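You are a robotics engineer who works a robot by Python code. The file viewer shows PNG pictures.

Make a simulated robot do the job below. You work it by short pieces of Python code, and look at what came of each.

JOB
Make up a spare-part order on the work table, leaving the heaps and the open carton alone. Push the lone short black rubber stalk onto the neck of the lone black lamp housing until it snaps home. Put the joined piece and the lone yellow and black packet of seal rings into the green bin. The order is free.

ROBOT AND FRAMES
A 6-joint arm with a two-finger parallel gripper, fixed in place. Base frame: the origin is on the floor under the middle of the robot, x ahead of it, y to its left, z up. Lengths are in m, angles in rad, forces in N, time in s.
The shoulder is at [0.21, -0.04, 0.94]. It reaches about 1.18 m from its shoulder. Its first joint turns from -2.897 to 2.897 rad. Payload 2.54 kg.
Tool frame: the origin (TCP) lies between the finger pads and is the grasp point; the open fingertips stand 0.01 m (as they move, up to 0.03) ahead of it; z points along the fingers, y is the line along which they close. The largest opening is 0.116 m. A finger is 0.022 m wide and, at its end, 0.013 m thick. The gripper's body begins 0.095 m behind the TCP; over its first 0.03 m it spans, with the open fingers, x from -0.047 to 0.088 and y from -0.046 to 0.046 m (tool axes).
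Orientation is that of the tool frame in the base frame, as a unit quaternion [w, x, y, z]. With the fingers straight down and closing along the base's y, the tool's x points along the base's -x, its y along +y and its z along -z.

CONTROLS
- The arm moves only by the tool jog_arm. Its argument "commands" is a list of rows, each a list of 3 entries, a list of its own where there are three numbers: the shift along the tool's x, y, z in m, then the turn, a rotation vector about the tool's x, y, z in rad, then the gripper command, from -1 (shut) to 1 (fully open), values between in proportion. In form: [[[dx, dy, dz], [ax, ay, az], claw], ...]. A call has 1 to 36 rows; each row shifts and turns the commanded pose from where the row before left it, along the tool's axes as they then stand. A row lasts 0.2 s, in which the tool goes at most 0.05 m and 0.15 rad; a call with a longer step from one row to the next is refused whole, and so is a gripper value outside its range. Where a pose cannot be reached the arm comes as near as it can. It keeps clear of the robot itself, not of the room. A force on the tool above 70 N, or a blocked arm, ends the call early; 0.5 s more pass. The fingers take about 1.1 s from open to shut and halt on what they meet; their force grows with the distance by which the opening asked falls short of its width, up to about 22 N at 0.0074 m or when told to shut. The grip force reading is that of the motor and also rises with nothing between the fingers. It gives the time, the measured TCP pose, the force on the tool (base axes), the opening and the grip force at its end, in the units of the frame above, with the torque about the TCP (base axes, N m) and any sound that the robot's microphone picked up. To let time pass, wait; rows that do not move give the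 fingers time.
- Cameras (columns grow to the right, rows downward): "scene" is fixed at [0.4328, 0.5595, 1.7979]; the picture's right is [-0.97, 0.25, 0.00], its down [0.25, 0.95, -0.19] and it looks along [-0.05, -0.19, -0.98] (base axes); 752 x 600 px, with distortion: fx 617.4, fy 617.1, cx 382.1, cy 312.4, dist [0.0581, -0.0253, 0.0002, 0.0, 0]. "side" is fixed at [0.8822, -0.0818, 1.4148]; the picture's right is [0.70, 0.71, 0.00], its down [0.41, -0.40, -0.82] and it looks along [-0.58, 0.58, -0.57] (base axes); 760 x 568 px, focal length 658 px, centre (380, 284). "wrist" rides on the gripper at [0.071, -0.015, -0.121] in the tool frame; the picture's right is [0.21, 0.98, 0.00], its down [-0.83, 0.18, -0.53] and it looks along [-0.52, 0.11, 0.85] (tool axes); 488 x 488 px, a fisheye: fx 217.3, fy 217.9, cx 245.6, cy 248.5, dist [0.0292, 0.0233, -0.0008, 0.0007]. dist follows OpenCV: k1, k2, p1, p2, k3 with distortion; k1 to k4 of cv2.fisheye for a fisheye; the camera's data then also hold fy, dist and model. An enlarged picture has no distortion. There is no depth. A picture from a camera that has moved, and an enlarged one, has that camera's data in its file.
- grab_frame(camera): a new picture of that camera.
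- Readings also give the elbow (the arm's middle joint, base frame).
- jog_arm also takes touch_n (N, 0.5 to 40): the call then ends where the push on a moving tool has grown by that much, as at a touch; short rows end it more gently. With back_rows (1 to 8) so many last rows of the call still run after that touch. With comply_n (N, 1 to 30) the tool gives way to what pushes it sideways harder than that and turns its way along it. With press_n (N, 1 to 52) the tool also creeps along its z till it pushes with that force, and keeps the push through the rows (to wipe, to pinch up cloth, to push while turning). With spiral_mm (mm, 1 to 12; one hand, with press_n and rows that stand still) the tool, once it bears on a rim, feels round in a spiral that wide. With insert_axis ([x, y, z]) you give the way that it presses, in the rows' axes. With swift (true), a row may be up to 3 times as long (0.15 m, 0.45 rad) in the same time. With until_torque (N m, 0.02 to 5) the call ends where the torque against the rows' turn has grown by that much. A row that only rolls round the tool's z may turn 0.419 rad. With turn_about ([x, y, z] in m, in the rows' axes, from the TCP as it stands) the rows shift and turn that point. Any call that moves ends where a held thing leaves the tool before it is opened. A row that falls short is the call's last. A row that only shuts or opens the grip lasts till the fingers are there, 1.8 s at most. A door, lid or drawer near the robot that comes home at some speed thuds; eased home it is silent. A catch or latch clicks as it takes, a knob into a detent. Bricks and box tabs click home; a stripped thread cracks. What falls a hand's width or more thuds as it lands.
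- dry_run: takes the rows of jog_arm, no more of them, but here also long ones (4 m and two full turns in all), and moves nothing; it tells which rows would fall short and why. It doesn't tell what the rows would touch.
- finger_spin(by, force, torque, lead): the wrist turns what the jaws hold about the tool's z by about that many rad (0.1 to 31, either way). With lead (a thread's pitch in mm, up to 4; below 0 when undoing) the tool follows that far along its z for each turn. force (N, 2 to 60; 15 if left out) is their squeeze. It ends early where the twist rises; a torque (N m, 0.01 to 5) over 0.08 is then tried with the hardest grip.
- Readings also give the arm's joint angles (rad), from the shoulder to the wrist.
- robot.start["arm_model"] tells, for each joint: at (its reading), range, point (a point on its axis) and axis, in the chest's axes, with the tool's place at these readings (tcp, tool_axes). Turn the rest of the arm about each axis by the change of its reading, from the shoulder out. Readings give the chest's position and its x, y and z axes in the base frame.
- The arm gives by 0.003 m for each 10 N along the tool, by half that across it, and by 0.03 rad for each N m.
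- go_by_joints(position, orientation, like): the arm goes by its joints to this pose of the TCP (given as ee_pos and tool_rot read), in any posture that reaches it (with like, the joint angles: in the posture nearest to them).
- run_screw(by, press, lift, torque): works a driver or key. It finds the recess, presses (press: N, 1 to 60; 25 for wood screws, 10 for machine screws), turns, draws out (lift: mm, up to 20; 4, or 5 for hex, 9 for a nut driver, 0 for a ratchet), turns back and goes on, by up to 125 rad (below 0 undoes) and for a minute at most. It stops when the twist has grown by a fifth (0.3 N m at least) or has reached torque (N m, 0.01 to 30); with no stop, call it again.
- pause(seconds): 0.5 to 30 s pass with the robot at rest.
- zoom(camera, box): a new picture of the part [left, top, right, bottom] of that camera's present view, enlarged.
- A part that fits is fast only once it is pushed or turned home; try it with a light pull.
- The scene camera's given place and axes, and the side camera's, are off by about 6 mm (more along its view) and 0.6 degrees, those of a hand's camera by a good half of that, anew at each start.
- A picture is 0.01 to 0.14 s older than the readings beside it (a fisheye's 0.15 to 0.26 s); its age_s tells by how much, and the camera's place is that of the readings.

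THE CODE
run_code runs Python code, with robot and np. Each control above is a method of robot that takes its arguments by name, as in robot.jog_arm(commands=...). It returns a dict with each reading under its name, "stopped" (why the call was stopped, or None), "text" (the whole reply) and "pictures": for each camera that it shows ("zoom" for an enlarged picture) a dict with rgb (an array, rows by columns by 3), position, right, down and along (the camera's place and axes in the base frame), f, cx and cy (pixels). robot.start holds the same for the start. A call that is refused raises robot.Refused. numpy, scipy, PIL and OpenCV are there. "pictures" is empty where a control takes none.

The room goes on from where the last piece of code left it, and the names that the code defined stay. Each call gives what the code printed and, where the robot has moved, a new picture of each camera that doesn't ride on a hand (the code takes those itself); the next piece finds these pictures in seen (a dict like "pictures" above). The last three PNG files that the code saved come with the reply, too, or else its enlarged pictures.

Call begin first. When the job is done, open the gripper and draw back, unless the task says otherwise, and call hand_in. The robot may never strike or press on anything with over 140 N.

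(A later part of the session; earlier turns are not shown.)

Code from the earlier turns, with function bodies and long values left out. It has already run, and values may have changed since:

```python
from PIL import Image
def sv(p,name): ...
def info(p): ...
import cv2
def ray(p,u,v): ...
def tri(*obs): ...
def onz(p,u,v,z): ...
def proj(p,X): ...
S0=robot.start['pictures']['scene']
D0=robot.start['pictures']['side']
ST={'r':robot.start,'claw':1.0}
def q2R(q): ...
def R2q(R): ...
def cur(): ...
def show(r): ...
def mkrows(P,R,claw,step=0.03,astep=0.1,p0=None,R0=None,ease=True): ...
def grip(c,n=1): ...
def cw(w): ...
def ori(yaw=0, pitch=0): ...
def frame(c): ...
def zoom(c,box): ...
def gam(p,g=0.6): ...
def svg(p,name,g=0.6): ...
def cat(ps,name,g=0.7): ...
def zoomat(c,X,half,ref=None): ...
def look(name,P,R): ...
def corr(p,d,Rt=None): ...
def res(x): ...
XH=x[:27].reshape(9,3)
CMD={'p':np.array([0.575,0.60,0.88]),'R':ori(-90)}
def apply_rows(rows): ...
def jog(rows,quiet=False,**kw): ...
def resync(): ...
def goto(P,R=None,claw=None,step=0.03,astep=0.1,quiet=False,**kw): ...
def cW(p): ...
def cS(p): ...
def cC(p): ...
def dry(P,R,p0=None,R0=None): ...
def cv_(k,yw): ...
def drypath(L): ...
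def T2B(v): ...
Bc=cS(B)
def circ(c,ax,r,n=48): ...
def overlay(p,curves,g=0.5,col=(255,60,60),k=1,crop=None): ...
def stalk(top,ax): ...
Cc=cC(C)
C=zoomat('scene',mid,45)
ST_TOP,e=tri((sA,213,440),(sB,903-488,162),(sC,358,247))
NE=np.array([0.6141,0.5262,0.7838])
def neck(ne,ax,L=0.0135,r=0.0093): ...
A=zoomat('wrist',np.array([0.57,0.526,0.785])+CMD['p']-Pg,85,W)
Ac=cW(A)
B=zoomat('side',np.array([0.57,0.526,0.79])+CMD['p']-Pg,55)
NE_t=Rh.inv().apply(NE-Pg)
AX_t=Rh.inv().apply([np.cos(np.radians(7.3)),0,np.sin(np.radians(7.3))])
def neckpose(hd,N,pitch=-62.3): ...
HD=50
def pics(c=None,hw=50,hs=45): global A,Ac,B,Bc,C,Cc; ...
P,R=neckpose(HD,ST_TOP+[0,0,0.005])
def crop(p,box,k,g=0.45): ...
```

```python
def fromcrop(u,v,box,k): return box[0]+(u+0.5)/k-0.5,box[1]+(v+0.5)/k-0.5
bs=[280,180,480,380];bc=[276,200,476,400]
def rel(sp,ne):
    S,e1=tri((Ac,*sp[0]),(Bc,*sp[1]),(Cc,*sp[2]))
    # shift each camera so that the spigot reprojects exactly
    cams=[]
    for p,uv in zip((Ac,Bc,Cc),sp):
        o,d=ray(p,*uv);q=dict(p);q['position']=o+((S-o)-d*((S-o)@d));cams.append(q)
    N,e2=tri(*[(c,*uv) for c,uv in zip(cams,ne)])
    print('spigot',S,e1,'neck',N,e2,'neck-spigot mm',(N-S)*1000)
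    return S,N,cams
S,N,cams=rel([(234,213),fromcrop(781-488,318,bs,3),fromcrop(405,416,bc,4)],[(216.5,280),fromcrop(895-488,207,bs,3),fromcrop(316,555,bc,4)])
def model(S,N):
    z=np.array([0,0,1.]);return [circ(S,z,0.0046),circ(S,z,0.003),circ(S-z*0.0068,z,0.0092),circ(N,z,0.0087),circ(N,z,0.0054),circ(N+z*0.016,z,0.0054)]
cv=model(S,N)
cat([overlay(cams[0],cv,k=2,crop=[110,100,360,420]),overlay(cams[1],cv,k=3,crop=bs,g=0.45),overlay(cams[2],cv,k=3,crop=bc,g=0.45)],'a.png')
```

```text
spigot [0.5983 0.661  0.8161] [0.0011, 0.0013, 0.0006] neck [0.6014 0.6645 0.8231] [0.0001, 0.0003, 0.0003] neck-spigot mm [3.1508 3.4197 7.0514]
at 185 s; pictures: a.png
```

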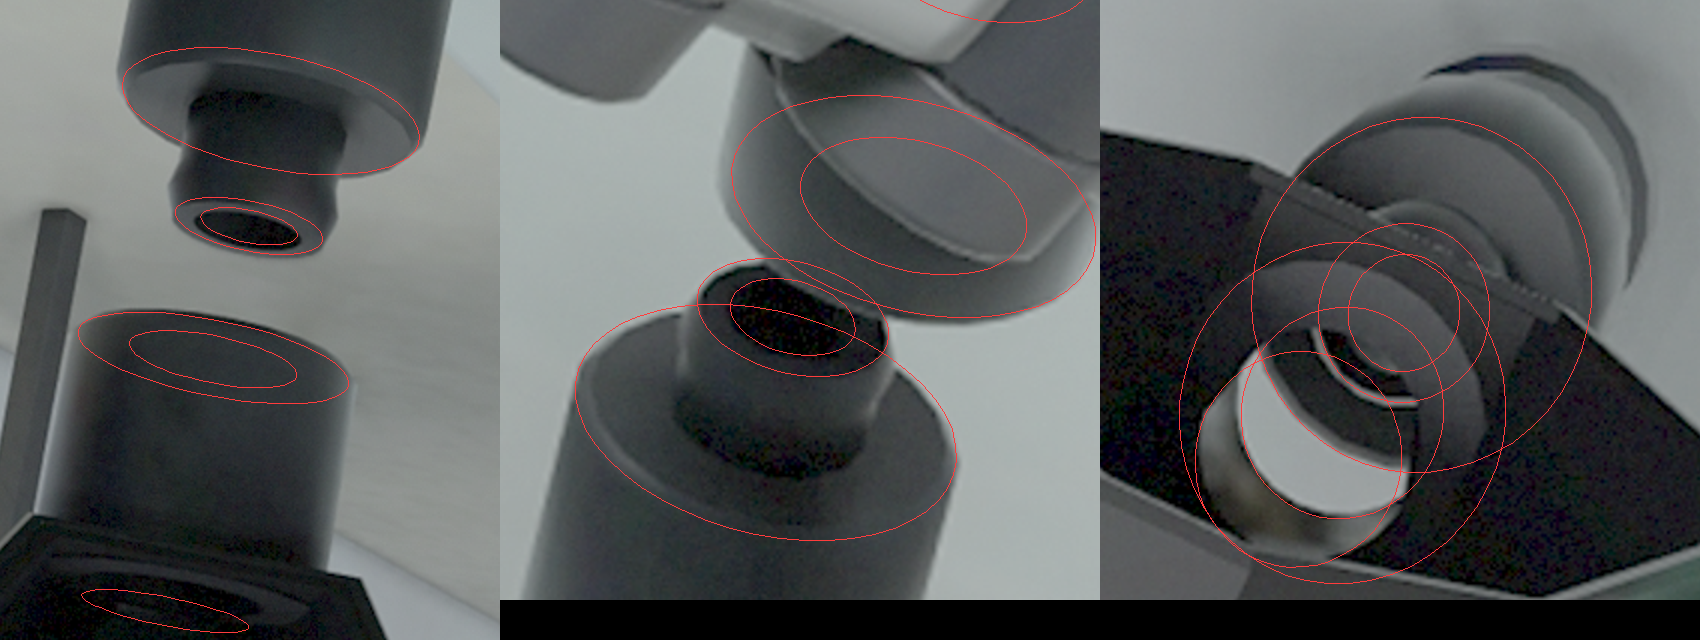

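```python
NE_t=CMD['R'].inv().apply(N-CMD['p']);ST_TOP=S.copy();print(NE_t)
goto(CMD['p']+[-0.00315,-0.0034,0],step=0.002)
goto(CMD['p']+[0,0,-0.0035],step=0.001)
robot.pause(seconds=0.7)
pics(hw=38,hs=40)
cat([A,crop(B,bs,3)],'a.png',0.5);cat([crop(C,bc,4)],'b.png');svg(C,'c.png',0.45)
```

```text
[0.0307 0.0001 0.0396]
t 185.7 pos [0.5862, 0.6456, 0.868] q [0.468, -0.363, 0.776, 0.218] F [0.0, -0.8, -0.3] T [0.02, 0.02, -0.03] w 0.0513 g 21.4 stop None
t 187.1 pos [0.5847, 0.6462, 0.8644] q [0.468, -0.363, 0.776, 0.218] F [0.4, 1.0, 0.3] T [0.01, 0.0, -0.01] w 0.0513 g 21.1 stop None
at 188 s; pictures: scene, side, a.png, b.png, c.png
```

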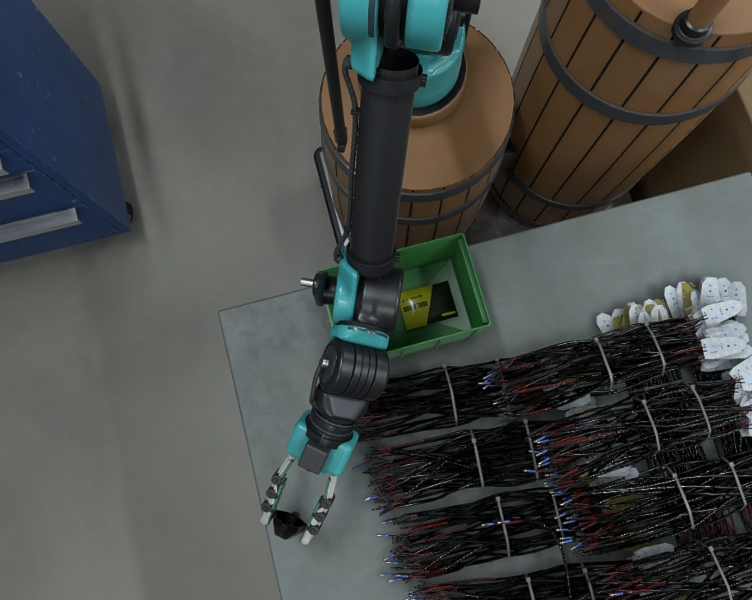

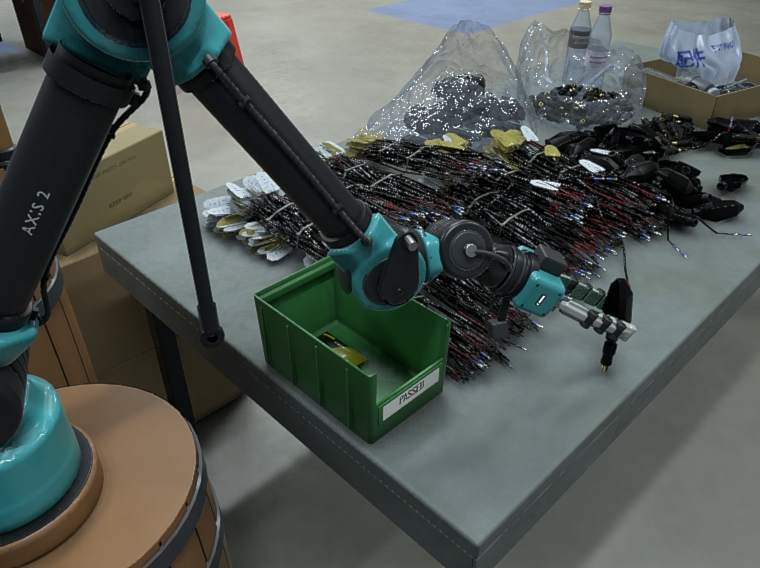

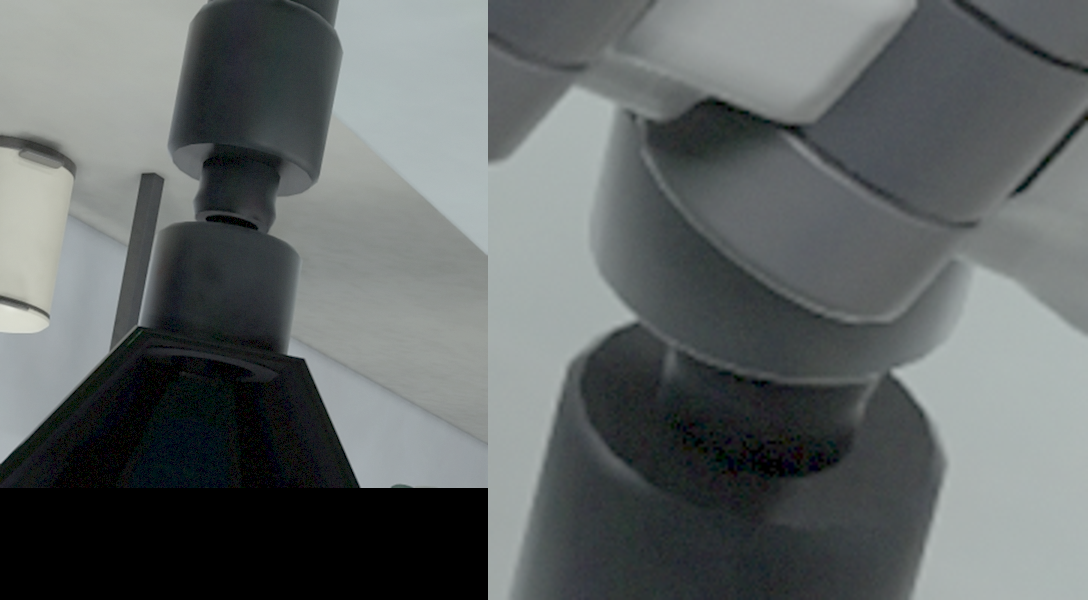

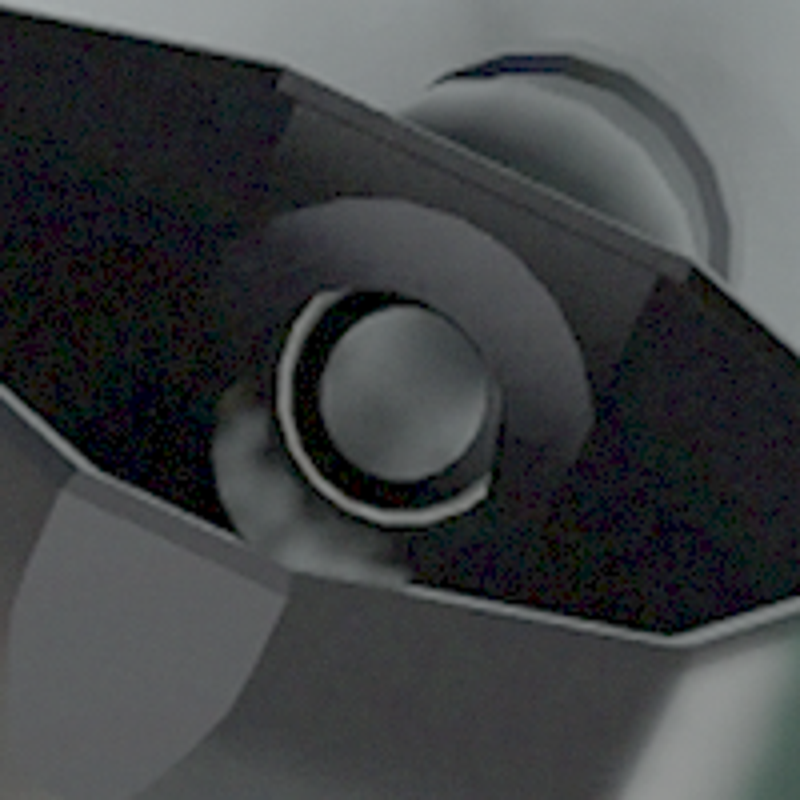

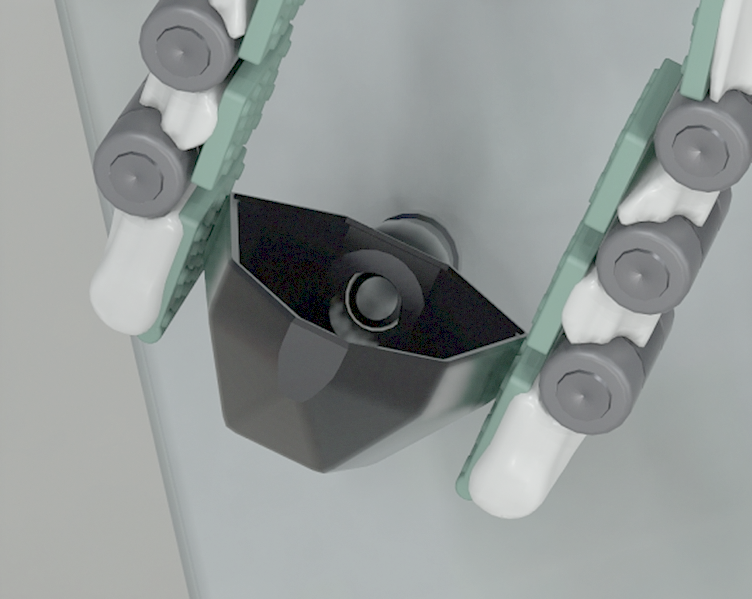

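```python
S,N,cams=rel([(233,221),fromcrop(781-488,318,bs,3),fromcrop(404,396,bc,4)],[(229,249),fromcrop(779-488,267,bs,3),fromcrop(397,402,bc,4)])
h=np.array([np.cos(np.radians(HD)),np.sin(np.radians(HD)),0]);l=np.array([-h[1],h[0],0])
ax0=np.array([np.cos(np.radians(7.3)),0,np.sin(np.radians(7.3))])
for nm,uvs,i in (('N',[(346,216),(449,266)],6),('W',[(231,193),(528,336)],4),('S',[(233,261),(444,361)],2),('T',[(294,318),(347,343)],0)):
    hh=(NE-XH[i])@ax0
    q=np.mean([onz(cams[2],*uv,N[2]+hh) for uv in uvs],0)-N
    print(nm,round(hh*1000,1),'inline',round(q@h*1000,2),'lat',round(q@l*1000,2))
cv=model(S,N)
cat([overlay(cams[0],cv,k=2,crop=[110,100,360,420]),overlay(cams[1],cv,k=3,crop=bs,g=0.45),overlay(cams[2],cv,k=3,crop=bc,g=0.45)],'a.png')
```

```text
spigot [0.5983 0.6609 0.8165] [0.0009, 0.001, 0.0005] neck [0.5979 0.6606 0.8199] [0.0001, 0.0003, 0.0002] neck-spigot mm [-0.4008 -0.3365  3.4361]
N 13.4 inline -11.81 lat 0.06
W 36.8 inline -11.62 lat 0.61
S 82.9 inline -11.51 lat 1.21
T 100.6 inline -11.35 lat 1.33
at 188 s; pictures: a.png
```

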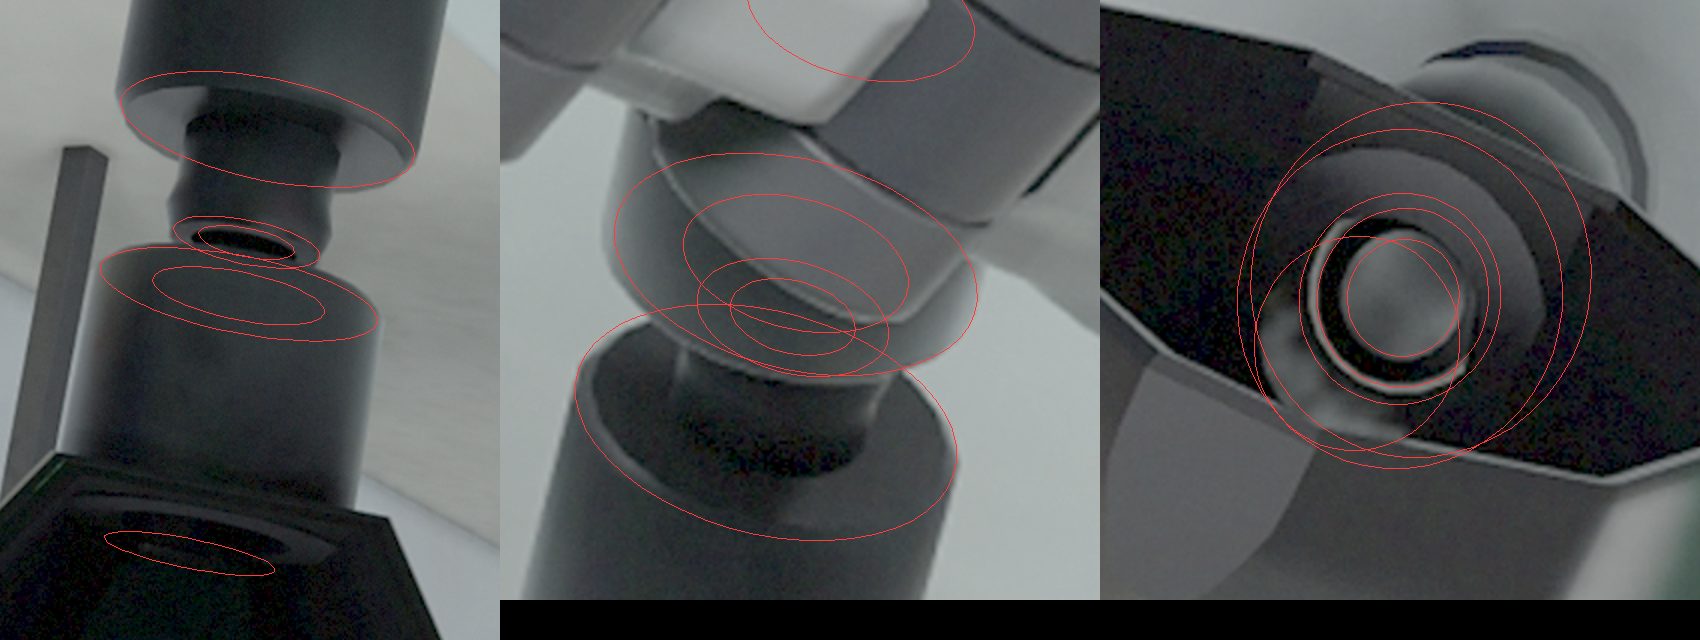

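```python
def still(n=4): return jog([[[0,0,0],[0,0,0],ST['claw']]]*n,quiet=True)
def stepby(d,n=4):
    rows=[[CMD['R'].inv().apply(d).tolist(),[0,0,0],ST['claw']]]+[[[0,0,0],[0,0,0],ST['claw']]]*n
    r=jog(rows,quiet=True)
    extra=[x for x in r['text'].split('\n') if not x.startswith(('clock','ee_pos','tool_rot','contact_force','ft_torque','width','gripper_force','joint','elbow','chest'))]
    print('cmd dz %.1f'%((CMD['p'][2]-Z0)*1000),r['ee_pos'],'F',r['contact_force'],'T',r['ft_torque'],'w',r['width'],extra)
    return r
Z0=CMD['p'][2]-0.0034   # neck end level with the spigot's top
stepby([0.0004,0.0003,0])
for i in range(7):
    r=stepby([0,0,-0.001])
    if r['contact_force'][2]>2: break
pics(ST_TOP,hw=38,hs=40)
cat([A,crop(B,bs,3),crop(C,bc,3)],'a.png',0.5)
```

```text
cmd dz 3.4 [0.5847, 0.6461, 0.8645] F [-0.7, -0.1, -0.5] T [0.0, 0.0, -0.02] w 0.0513 ['mean force: [0.12, -0.23, -0.07]']
cmd dz 2.4 [0.586, 0.6459, 0.864] F [-0.2, 0.7, -0.5] T [0.02, 0.01, 0.01] w 0.0513 ['mean force: [-0.15, 0.07, -0.25]']
cmd dz 1.4 [0.5848, 0.6461, 0.8627] F [-0.5, -0.1, 0.2] T [0.03, -0.01, -0.02] w 0.0513 ['mean force: [-0.38, 0.02, 0.1]']
cmd dz 0.4 [0.5862, 0.6447, 0.8615] F [1.0, 0.0, 0.2] T [0.01, 0.0, 0.02] w 0.0513 ['mean force: [0.03, 0.21, -0.04]']
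cmd dz -0.6 [0.5857, 0.6462, 0.8612] F [0.5, 0.6, 0.0] T [-0.01, -0.03, -0.03] w 0.0513 ['mean force: [0.12, -0.05, -0.09]']
cmd dz -1.6 [0.5862, 0.646, 0.8605] F [0.1, 0.1, -0.1] T [-0.02, 0.0, 0.0] w 0.0513 ['mean force: [-0.22, -0.12, -0.23]']
cmd dz -2.6 [0.5857, 0.6459, 0.8592] F [0.0, -0.1, 0.8] T [0.01, 0.02, 0.0] w 0.0513 ['mean force: [0.19, -0.06, 0.05]']
cmd dz -3.6 [0.5869, 0.6462, 0.8577] F [0.5, -0.3, -0.1] T [0.0, -0.06, -0.01] w 0.0513 ['mean force: [-0.13, 0.25, -0.21]']
at 197 s; pictures: scene, side, a.png
```

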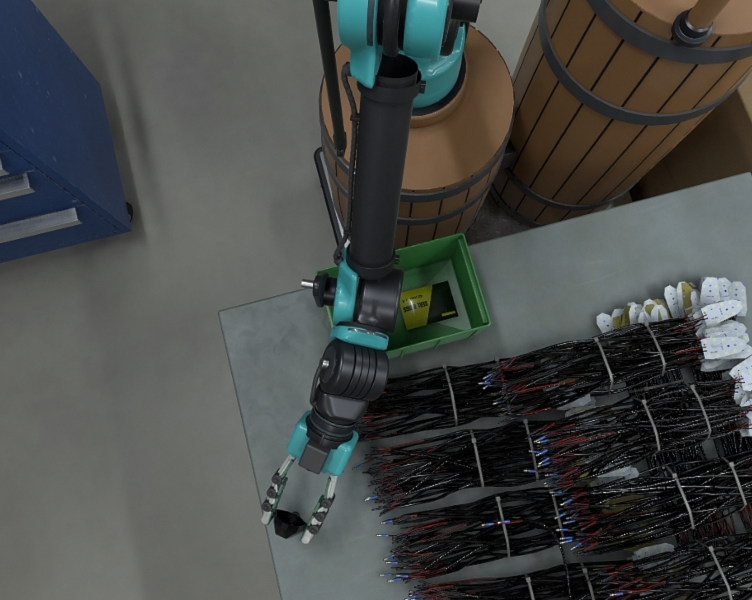

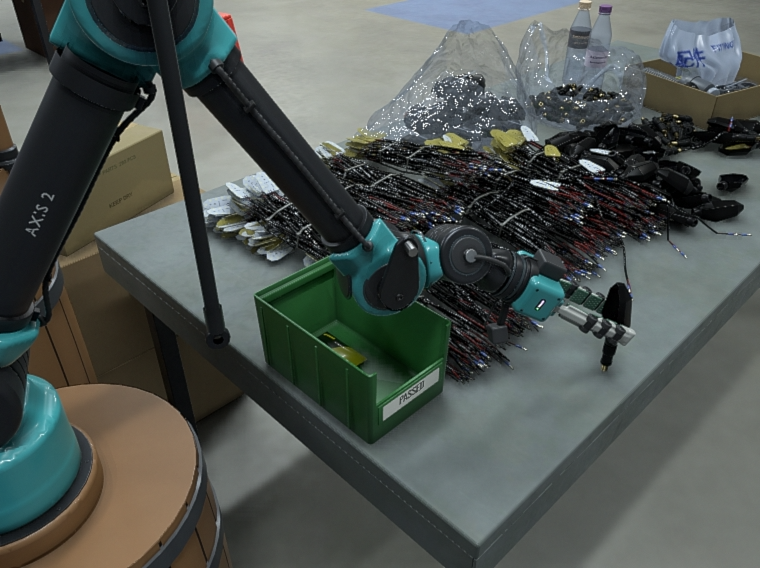

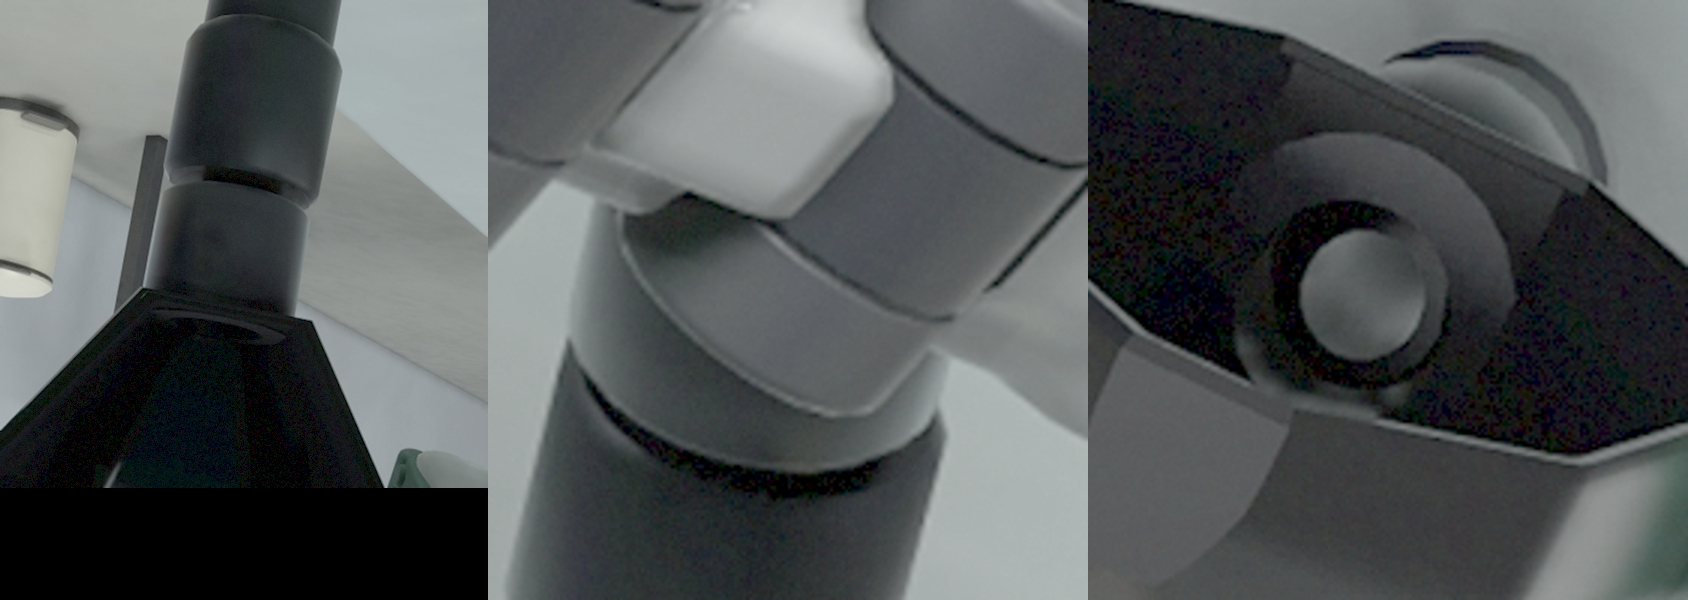

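```python
def meanF(r):
    for x in r['text'].split('\n'):
        if x.startswith('mean force'): return np.array(eval(x.split(':')[1]))
    return np.array(r['contact_force'])
for i in range(10):
    r=stepby([0,0,-0.0007])
    if meanF(r)[2]>9 or any(k in r['text'].lower() for k in ('click','snap','sound','heard')): break
pics(ST_TOP,hw=55,hs=40)
cat([A,B],'a.png',0.5)
```

```text
cmd dz -4.3 [0.5847, 0.6469, 0.8577] F [0.3, -0.3, -0.1] T [0.01, 0.0, 0.01] w 0.0513 ['mean force: [0.1, -0.11, -0.19]']
cmd dz -5.0 [0.5857, 0.6457, 0.8559] F [-0.1, -0.7, 0.3] T [0.03, -0.02, -0.02] w 0.0513 ['mean force: [-0.14, 0.3, -0.32]']
cmd dz -5.7 [0.5857, 0.6457, 0.8559] F [-0.2, 0.2, 0.3] T [0.0, -0.02, 0.01] w 0.0513 ['mean force: [0.14, 0.27, 0.28]']
cmd dz -6.4 [0.5859, 0.6455, 0.8557] F [-0.9, 0.6, 3.0] T [0.05, 0.0, -0.01] w 0.0513 ['mean force: [-0.23, 0.42, 2.2]']
cmd dz -7.1 [0.5858, 0.6446, 0.8544] F [0.0, -1.4, 7.4] T [0.08, -0.02, 0.02] w 0.0513 ['mean force: [0.12, 0.46, 7.47]', 'heard: snap']
at 202 s; pictures: scene, side, a.png
```

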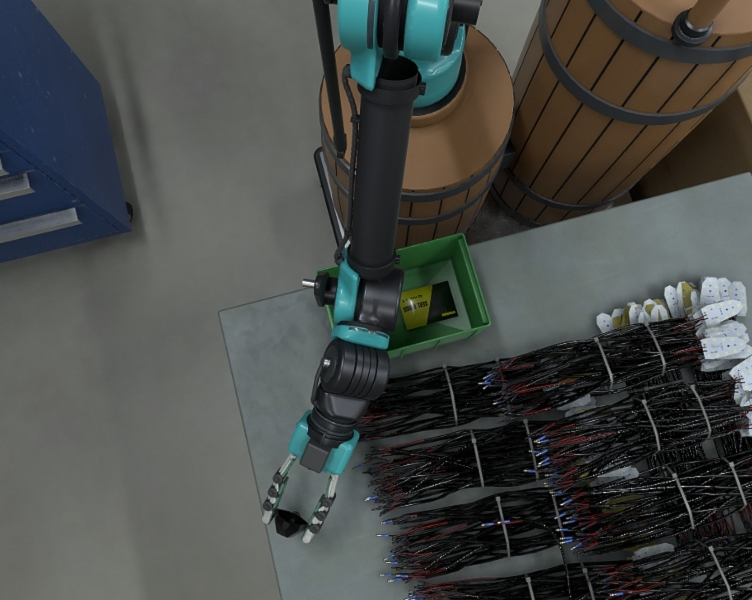

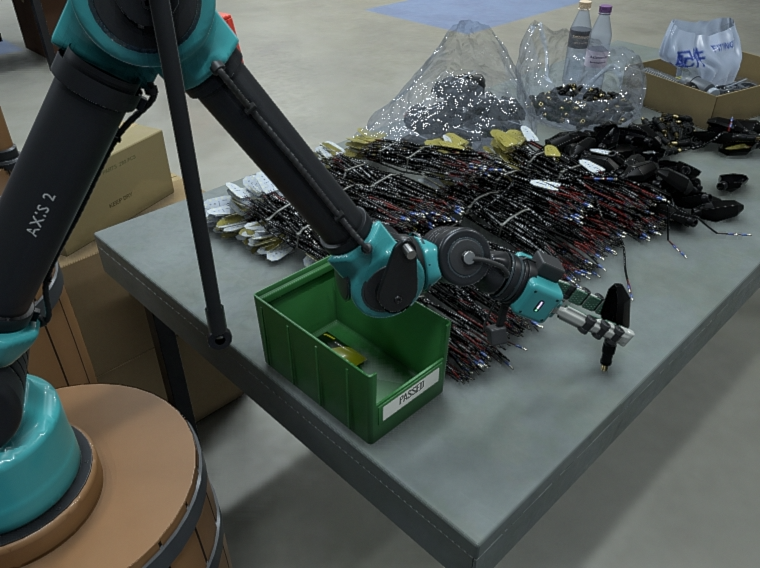

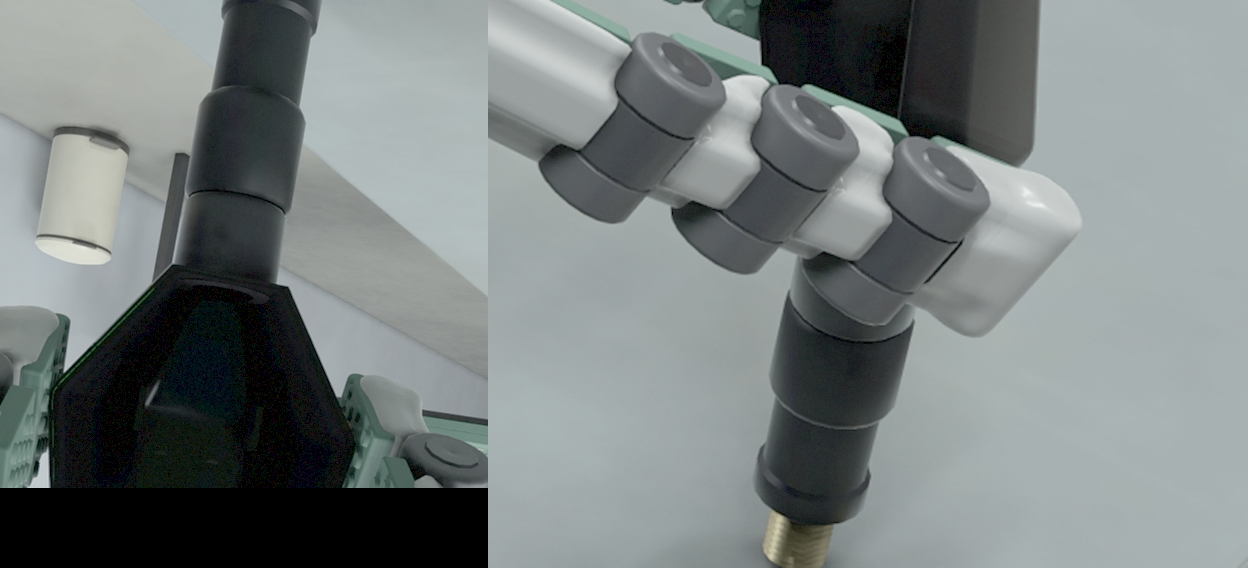

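```python
r=stepby([0,0,-0.0007])
for i in range(3): r=stepby([0,0,0.001],2)
goto(CMD['p']+[0,0,0.04],step=0.005)
r=robot.pause(seconds=1.5);show(r)
pics(T2B(NE_t),hw=70,hs=50)
cat([A,B],'a.png',0.5)
```

```text
cmd dz -7.8 [0.5858, 0.6446, 0.8544] F [-1.7, -0.3, 7.1] T [0.04, -0.03, 0.0] w 0.0513 ['mean force: [-0.27, 0.08, 7.18]']
cmd dz -6.8 [0.586, 0.6451, 0.8545] F [-0.4, -1.1, 4.4] T [-0.05, -0.02, 0.02] w 0.0513 ['mean force: [-0.44, -0.53, 4.13]']
cmd dz -5.8 [0.5863, 0.6451, 0.8546] F [0.4, -0.7, 0.4] T [0.0, 0.03, 0.0] w 0.0513 ['mean force: [-0.34, -0.03, 1.14]']
cmd dz -4.8 [0.5863, 0.6451, 0.8547] F [-0.4, 0.2, -0.5] T [-0.02, -0.01, 0.0] w 0.0513 ['mean force: [0.04, -0.21, -0.16]']
t 207.8 pos [0.5847, 0.6471, 0.8989] q [0.469, -0.362, 0.775, 0.219] F [0.2, 0.1, -0.1] T [-0.01, 0.01, 0.05] w 0.0513 g 21.4 stop None
t 209.3 pos [0.5848, 0.6471, 0.8988] q [0.469, -0.362, 0.775, 0.219] F [0.0, -1.0, -0.3] T [-0.02, 0.01, 0.01] w 0.0513 g 21.6 stop None
at 209 s; pictures: scene, side, a.png
```

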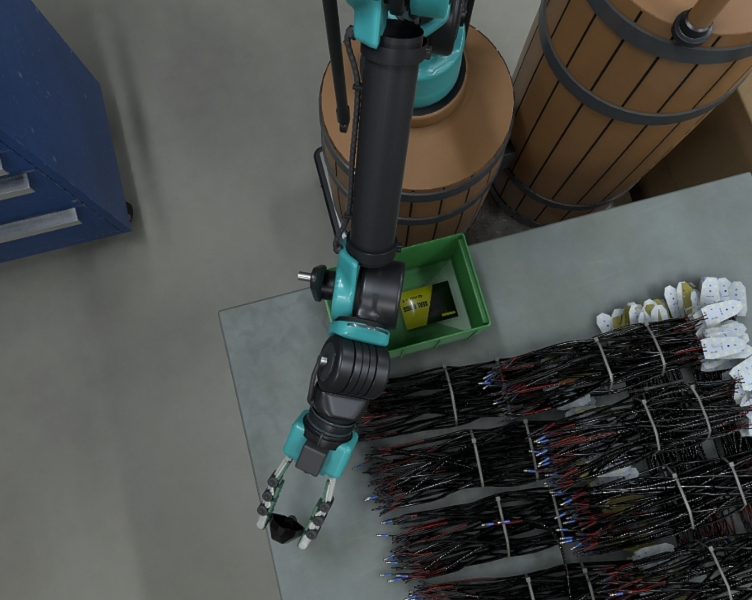

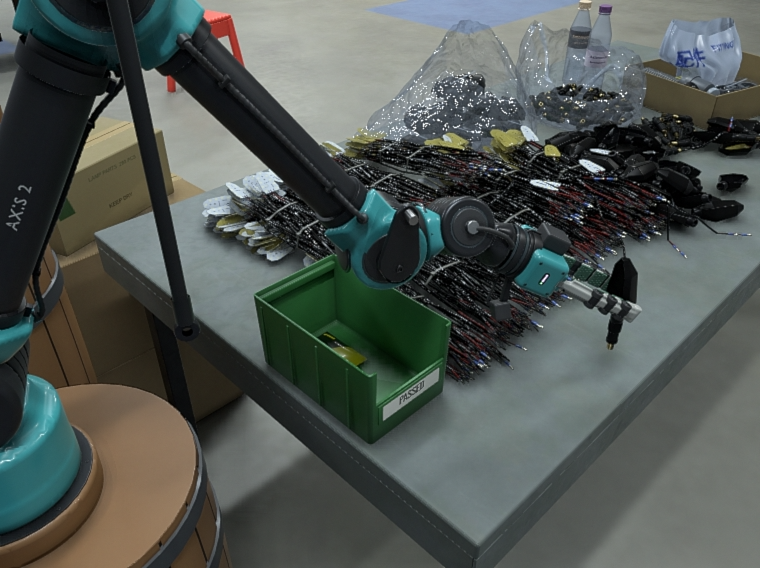

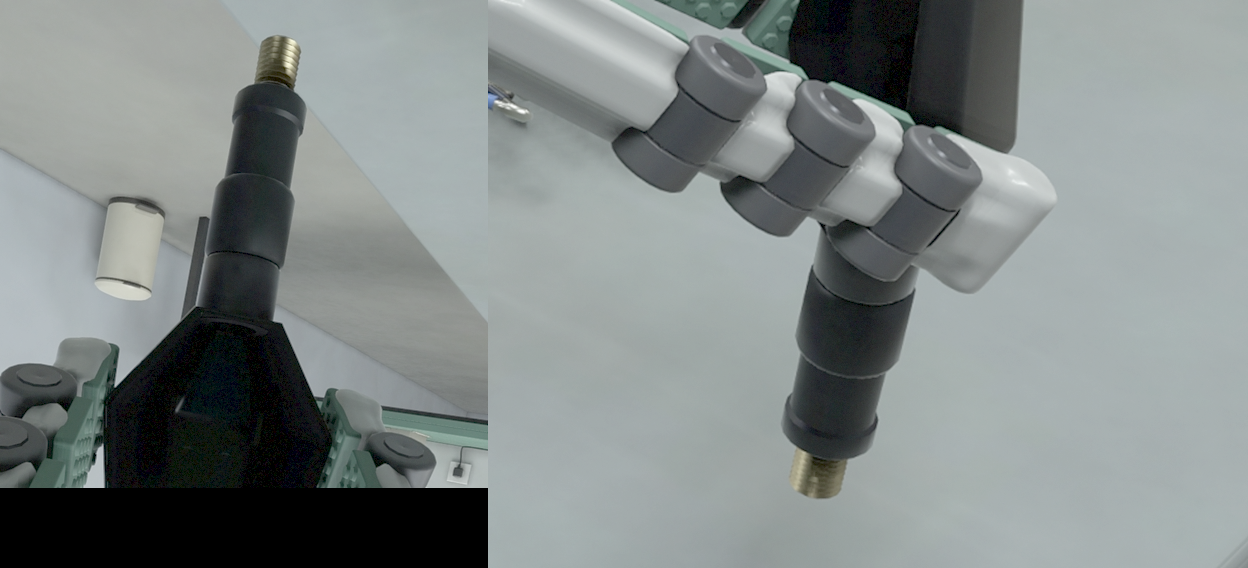

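```python
d0=cS(D0)
for uv in [(379,405),(443,361)]:
    o,d=ray(d0,*uv);print('front wall top',o+d*(0.466-o[0])/d[0])
Rb=ori(0,35)
print(drypath([([0.585,0.62,0.99],CMD['R']),([0.56,0.52,0.99],ori(25,0)),([0.50,0.42,0.99],Rb),([0.396,0.386,0.97],Rb),([0.396,0.386,0.796],Rb)]))
goto([0.585,0.62,0.99],step=0.02)
goto([0.56,0.52,0.99],ori(25,0),astep=0.08)
goto([0.50,0.42,0.99],Rb,astep=0.08)
r=goto([0.396,0.386,0.95],Rb,step=0.02)
print(r['joint angles'],r['elbow'])
resync()
W=frame('wrist');A=zoomat('wrist',[0.36,0.386,0.83],120,W)
B=zoomat('side',[0.38,0.386,0.88],130);C=zoomat('scene',[0.38,0.386,0.85],110)
cat([A,B],'a.png');svg(C,'b.png',0.7)
```

```text
front wall top [0.466  0.3283 0.8289]
front wall top [0.466  0.4485 0.8267]
(10, 'every row is in reach')
t 211.1 pos [0.5845, 0.6202, 0.9898] q [0.469, -0.362, 0.775, 0.219] F [0.2, -0.1, -0.5] T [-0.06, 0.01, -0.01] w 0.0513 g 21.8 stop None
t 214.8 pos [0.5612, 0.5205, 0.9884] q [0.002, -0.217, 0.976, -0.001] F [0.3, -0.9, -0.4] T [0.0, 0.0, 0.0] w 0.0513 g 21.9 stop None
t 217.5 pos [0.5025, 0.4206, 0.9898] q [-0.302, 0.001, 0.953, 0.0] F [-0.3, -0.6, -0.7] T [-0.01, -0.05, -0.01] w 0.0513 g 21.3 stop None
t 219.5 pos [0.3965, 0.3858, 0.9478] q [-0.301, 0.0, 0.954, 0.0] F [0.2, -0.8, -0.9] T [0.0, -0.03, 0.03] w 0.0513 g 21.3 stop None
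[-0.916, 0.25, 0.0, 2.166, 0.506, 1.929, 1.009] [0.2772, 0.0468, 1.3681]
resync 25 [ 0.0005  0.0004 -0.0004 -0.0012 -0.0001  0.0014]
at 220 s; pictures: scene, side, a.png, b.png
```

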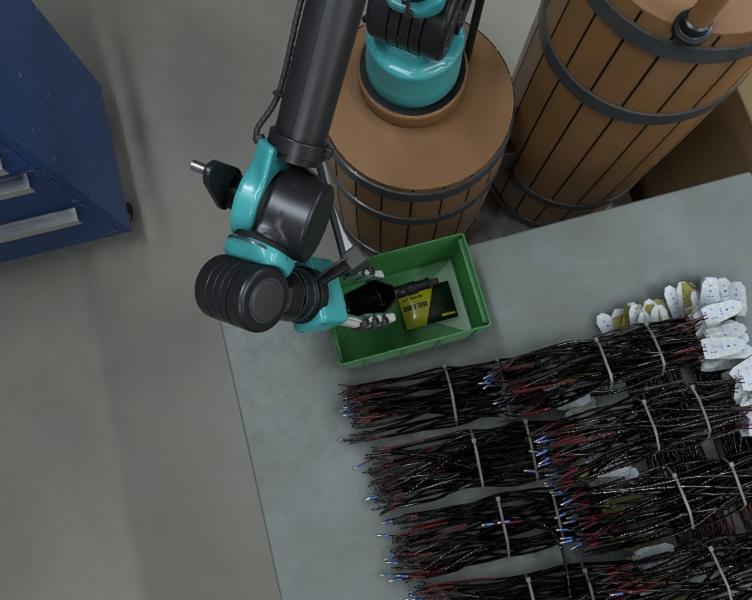

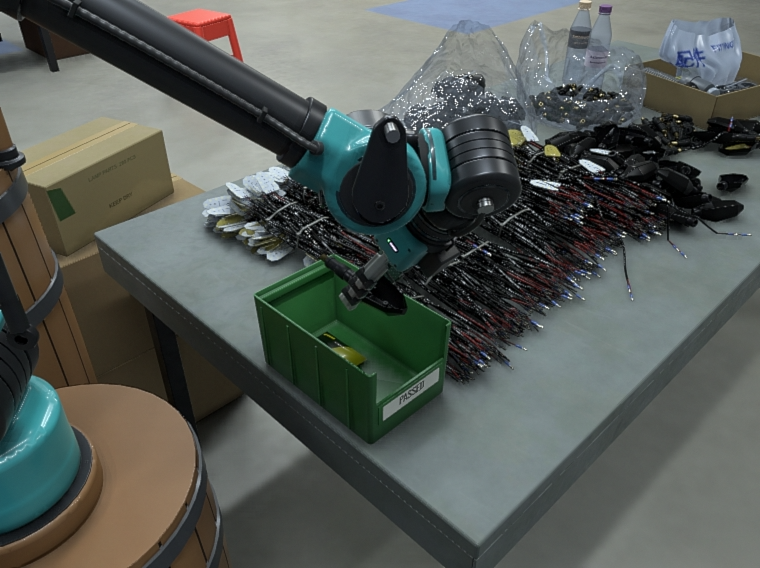

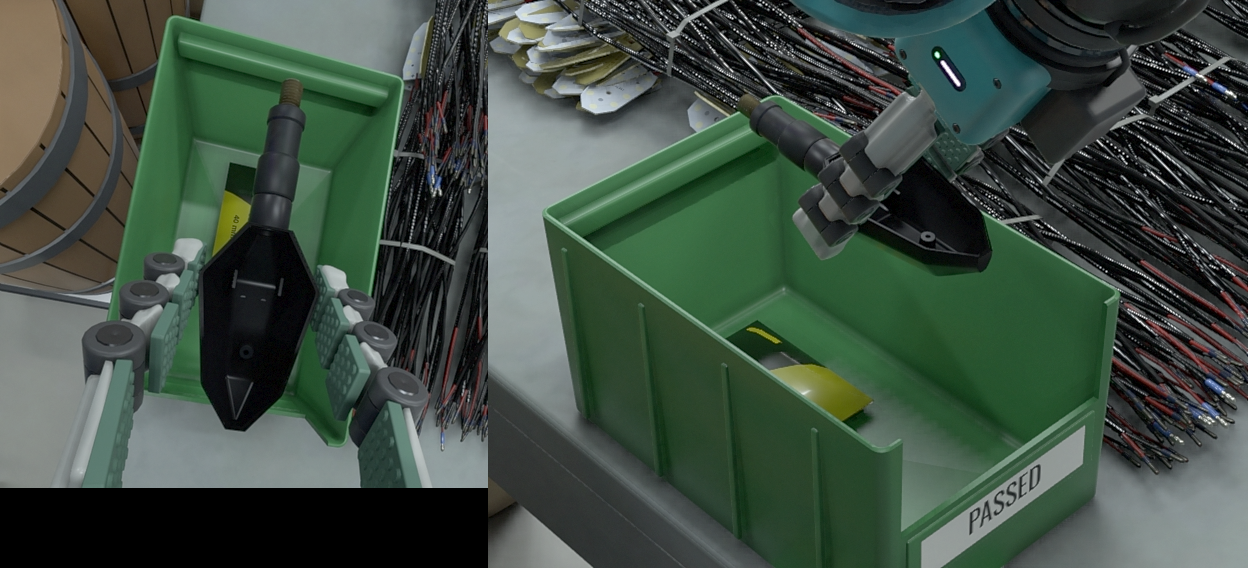

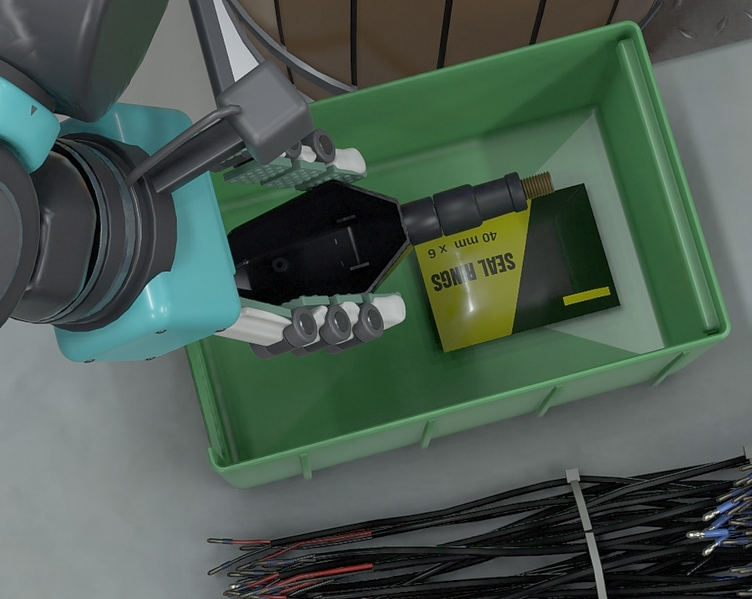

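```python
r=goto([0.393,0.386,0.88],Rb,step=0.005,touch_n=3)
if not r['stopped']: r=goto([0.393,0.386,0.81],Rb,step=0.004,touch_n=3)
if not r['stopped']:
    Z0=0.8
    for i in range(12):
        r=stepby([0,0,-0.0015],3)
        if meanF(r)[2]>0.9: break
W=frame('wrist');A=zoomat('wrist',[0.37,0.386,0.78],110,W)
B=zoomat('side',[0.41,0.386,0.83],90);C=zoomat('scene',[0.38,0.386,0.82],100)
cat([A,B],'a.png',0.6);svg(C,'b.png',0.6)
```

```text
t 223.0 pos [0.3933, 0.3852, 0.8799] q [-0.301, -0.001, 0.954, -0.001] F [-0.7, 0.1, -0.6] T [-0.02, 0.01, -0.02] w 0.0513 g 21.4 stop None
t 227.4 pos [0.3933, 0.3871, 0.8084] q [-0.3, -0.002, 0.954, 0.002] F [-0.6, 0.4, -0.3] T [0.02, -0.01, -0.01] w 0.0513 g 21.5 stop None
cmd dz 8.5 [0.3932, 0.3872, 0.8078] F [-0.3, -0.2, 0.2] T [0.03, -0.02, -0.01] w 0.0513 ['mean force: [0.27, -0.07, -0.43]']
cmd dz 7.0 [0.393, 0.3856, 0.8067] F [-1.1, 0.6, -1.0] T [0.03, 0.02, -0.01] w 0.0513 ['mean force: [-0.04, -0.48, 0.05]']
cmd dz 5.5 [0.3941, 0.3852, 0.805] F [0.5, -0.1, -0.4] T [0.01, 0.0, 0.01] w 0.0513 ['mean force: [0.25, -0.27, -0.55]']
cmd dz 4.0 [0.394, 0.3858, 0.8044] F [0.0, -0.5, -0.1] T [0.01, -0.04, 0.05] w 0.0513 ['mean force: [0.04, 0.02, -0.55]']
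cmd dz 2.5 [0.3925, 0.3855, 0.8019] F [0.8, 0.7, 0.3] T [0.02, -0.03, 0.01] w 0.0513 ['mean force: [0.36, -0.2, -0.39]']
cmd dz 1.0 [0.3922, 0.3865, 0.801] F [-0.3, -0.4, 0.1] T [0.02, -0.04, 0.01] w 0.0513 ['mean force: [0.18, 0.08, -0.64]']
cmd dz -0.5 [0.3929, 0.3866, 0.8005] F [-1.0, 0.2, -0.4] T [0.0, 0.01, 0.0] w 0.0513 ['mean force: [-0.23, 0.05, -0.48]']
cmd dz -2.0 [0.3932, 0.3868, 0.7988] F [-0.4, 0.1, 1.6] T [0.03, 0.1, 0.0] w 0.0513 ['mean force: [-0.21, 0.71, 1.53]']
at 235 s; pictures: scene, side, a.png, b.png
```

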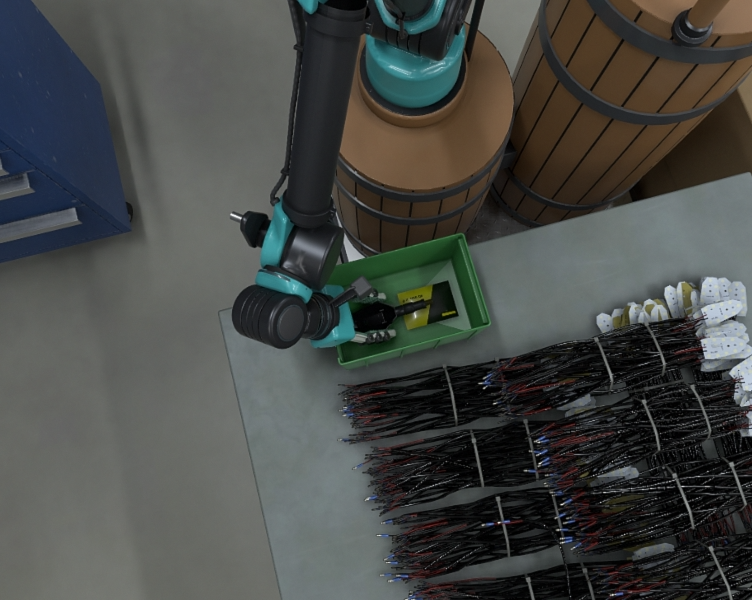

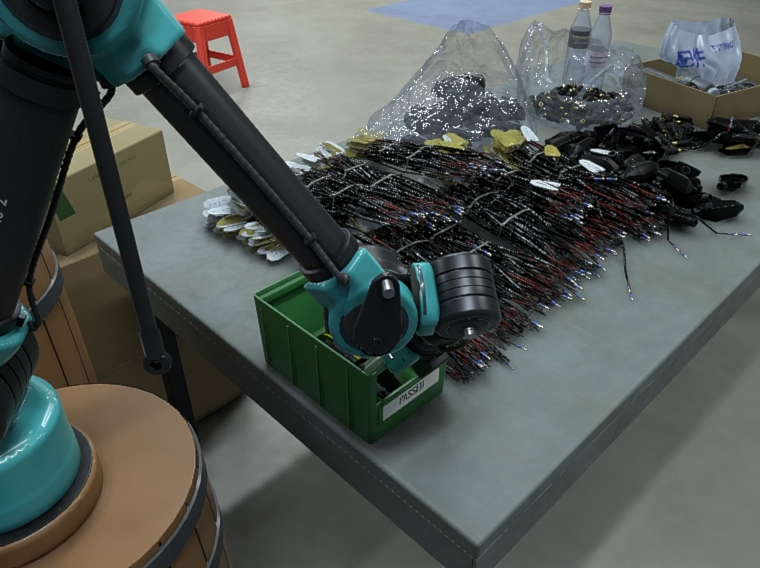

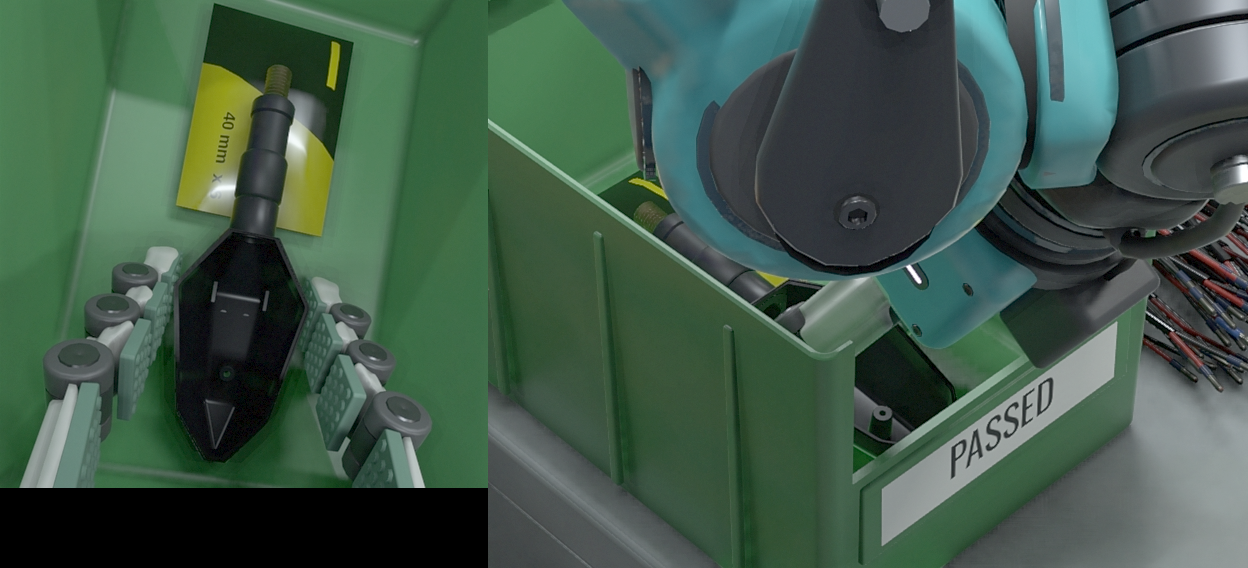

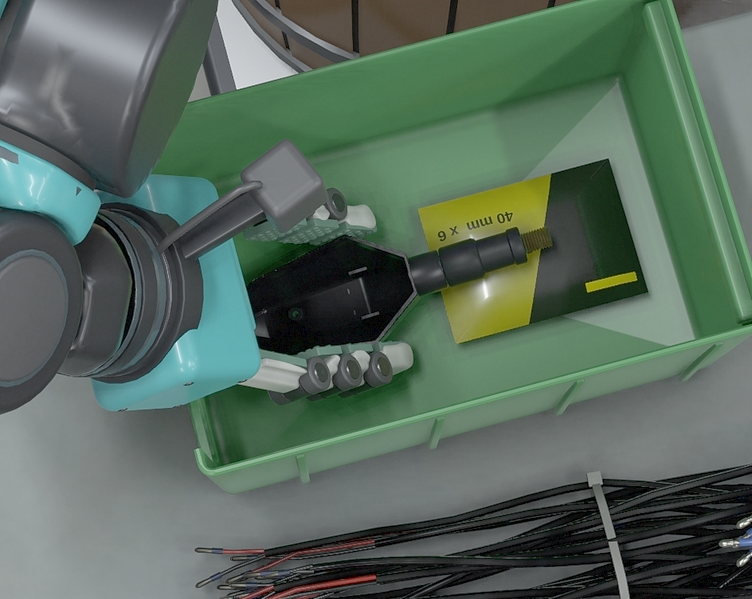

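```python
r=stepby([0,0,0.0007],2)
r=grip(cw(0.053));r=grip(cw(0.064));r=robot.pause(seconds=1);print(r['text'])
r=goto([0.393,0.386,0.84],Rb,step=0.004,touch_n=3)
r=goto([0.40,0.386,0.95],Rb,step=0.012)
W=frame('wrist');A=zoomat('wrist',[0.36,0.386,0.78],70,W)
goto([0.46,0.30,1.08],ori(0,10),claw=1)
goto([0.50,0.15,1.15],ori(0,0))
r=robot.pause(seconds=2);ST['r']=r;print(r['text'])
B=zoomat('side',[0.37,0.386,0.80],110);C=zoomat('scene',[0.36,0.386,0.78],90)
cat([A,B],'a.png',0.6);svg(C,'b.png',0.55)
Fs=frame('scene');Fd=frame('side')
def dif(p,q):
    x=np.asarray(p['rgb']).astype(float);y=np.asarray(q['rgb']).astype(float);y*=x.mean()/y.mean()
    return np.clip(np.abs(cv2.GaussianBlur(x-y,(3,3),0))*4,0,255).astype(np.uint8)
cat([dif(S0,Fs),dif(D0,Fd)],'c.png')
```

```text
cmd dz -1.3 [0.3929, 0.3869, 0.7991] F [0.3, 0.2, -0.2] T [0.01, 0.06, -0.05] w 0.0513 ['mean force: [-0.02, 0.03, 0.36]']
t 236.4 pos [0.3933, 0.3866, 0.7987] q [-0.302, -0.002, 0.953, 0.002] F [-0.1, -0.6, 0.4] T [0.01, 0.02, -0.03] w 0.0528 g 0.1 stop None
t 237.2 pos [0.3929, 0.3866, 0.799] q [-0.297, -0.001, 0.955, 0.0] F [-0.3, 0.3, 1.5] T [0.0, 0.0, 0.01] w 0.064 g 0.1 stop None
clock: 238.2
ee_pos: [0.3929, 0.3867, 0.799]
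tool_rot: [-0.298, -0.001, 0.955, 0.0]
contact_force: [0.0, 0.0, -0.2]
mean force: [-0.25, -0.39, -0.04]
ft_torque: [0.03, -0.02, 0.04]
width: 0.064
gripper_force: 0.1
joint angles: [-0.923, 0.503, 0.0, 2.555, 0.504, 1.92, 1.012]
elbow: [0.3408, 0.1339, 1.328]
chest position: [0.2105, 0.0022, 0.9403]
chest axes: [[1.0, 0.0, -0.0007], [0.0, 1.0, -0.001], [0.0007, 0.001, 1.0]]
t 241.1 pos [0.3915, 0.3869, 0.8399] q [-0.297, -0.001, 0.955, 0.0] F [0.3, -0.2, 0.1] T [0.03, 0.01, -0.03] w 0.064 g 0.0 stop None
t 244.0 pos [0.3992, 0.3857, 0.9493] q [-0.297, -0.001, 0.955, 0.0] F [0.2, -0.4, 0.4] T [0.03, -0.01, 0.02] w 0.064 g 0.1 stop None
t 246.5 pos [0.4574, 0.3009, 1.0785] q [-0.087, -0.001, 0.996, 0.002] F [-0.1, 0.2, 0.2] T [0.01, -0.02, 0.04] w 0.1161 g 0.1 stop None
t 248.5 pos [0.498, 0.1504, 1.1492] q [-0.001, -0.002, 1.0, 0.004] F [0.3, -0.7, 0.0] T [0.02, -0.03, 0.01] w 0.1161 g 0.0 stop None
clock: 250.5
ee_pos: [0.4979, 0.1507, 1.149]
tool_rot: [0.0, -0.001, 1.0, 0.003]
contact_force: [-0.4, -0.7, 0.3]
mean force: [-0.14, -0.21, -0.05]
ft_torque: [-0.04, -0.02, -0.02]
width: 0.1161
gripper_force: 0.1
joint angles: [-0.579, -0.342, 0.0, 1.48, 0.003, 1.567, 0.578]
elbow: [0.0819, -0.1216, 1.3618]
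chest position: [0.2114, 0.0002, 0.9389]
chest axes: [[1.0, 0.0, -0.0005], [0.0, 1.0, 0.0], [0.0005, 0.0, 1.0]]
at 251 s; pictures: scene, side, a.png, b.png, c.png
```

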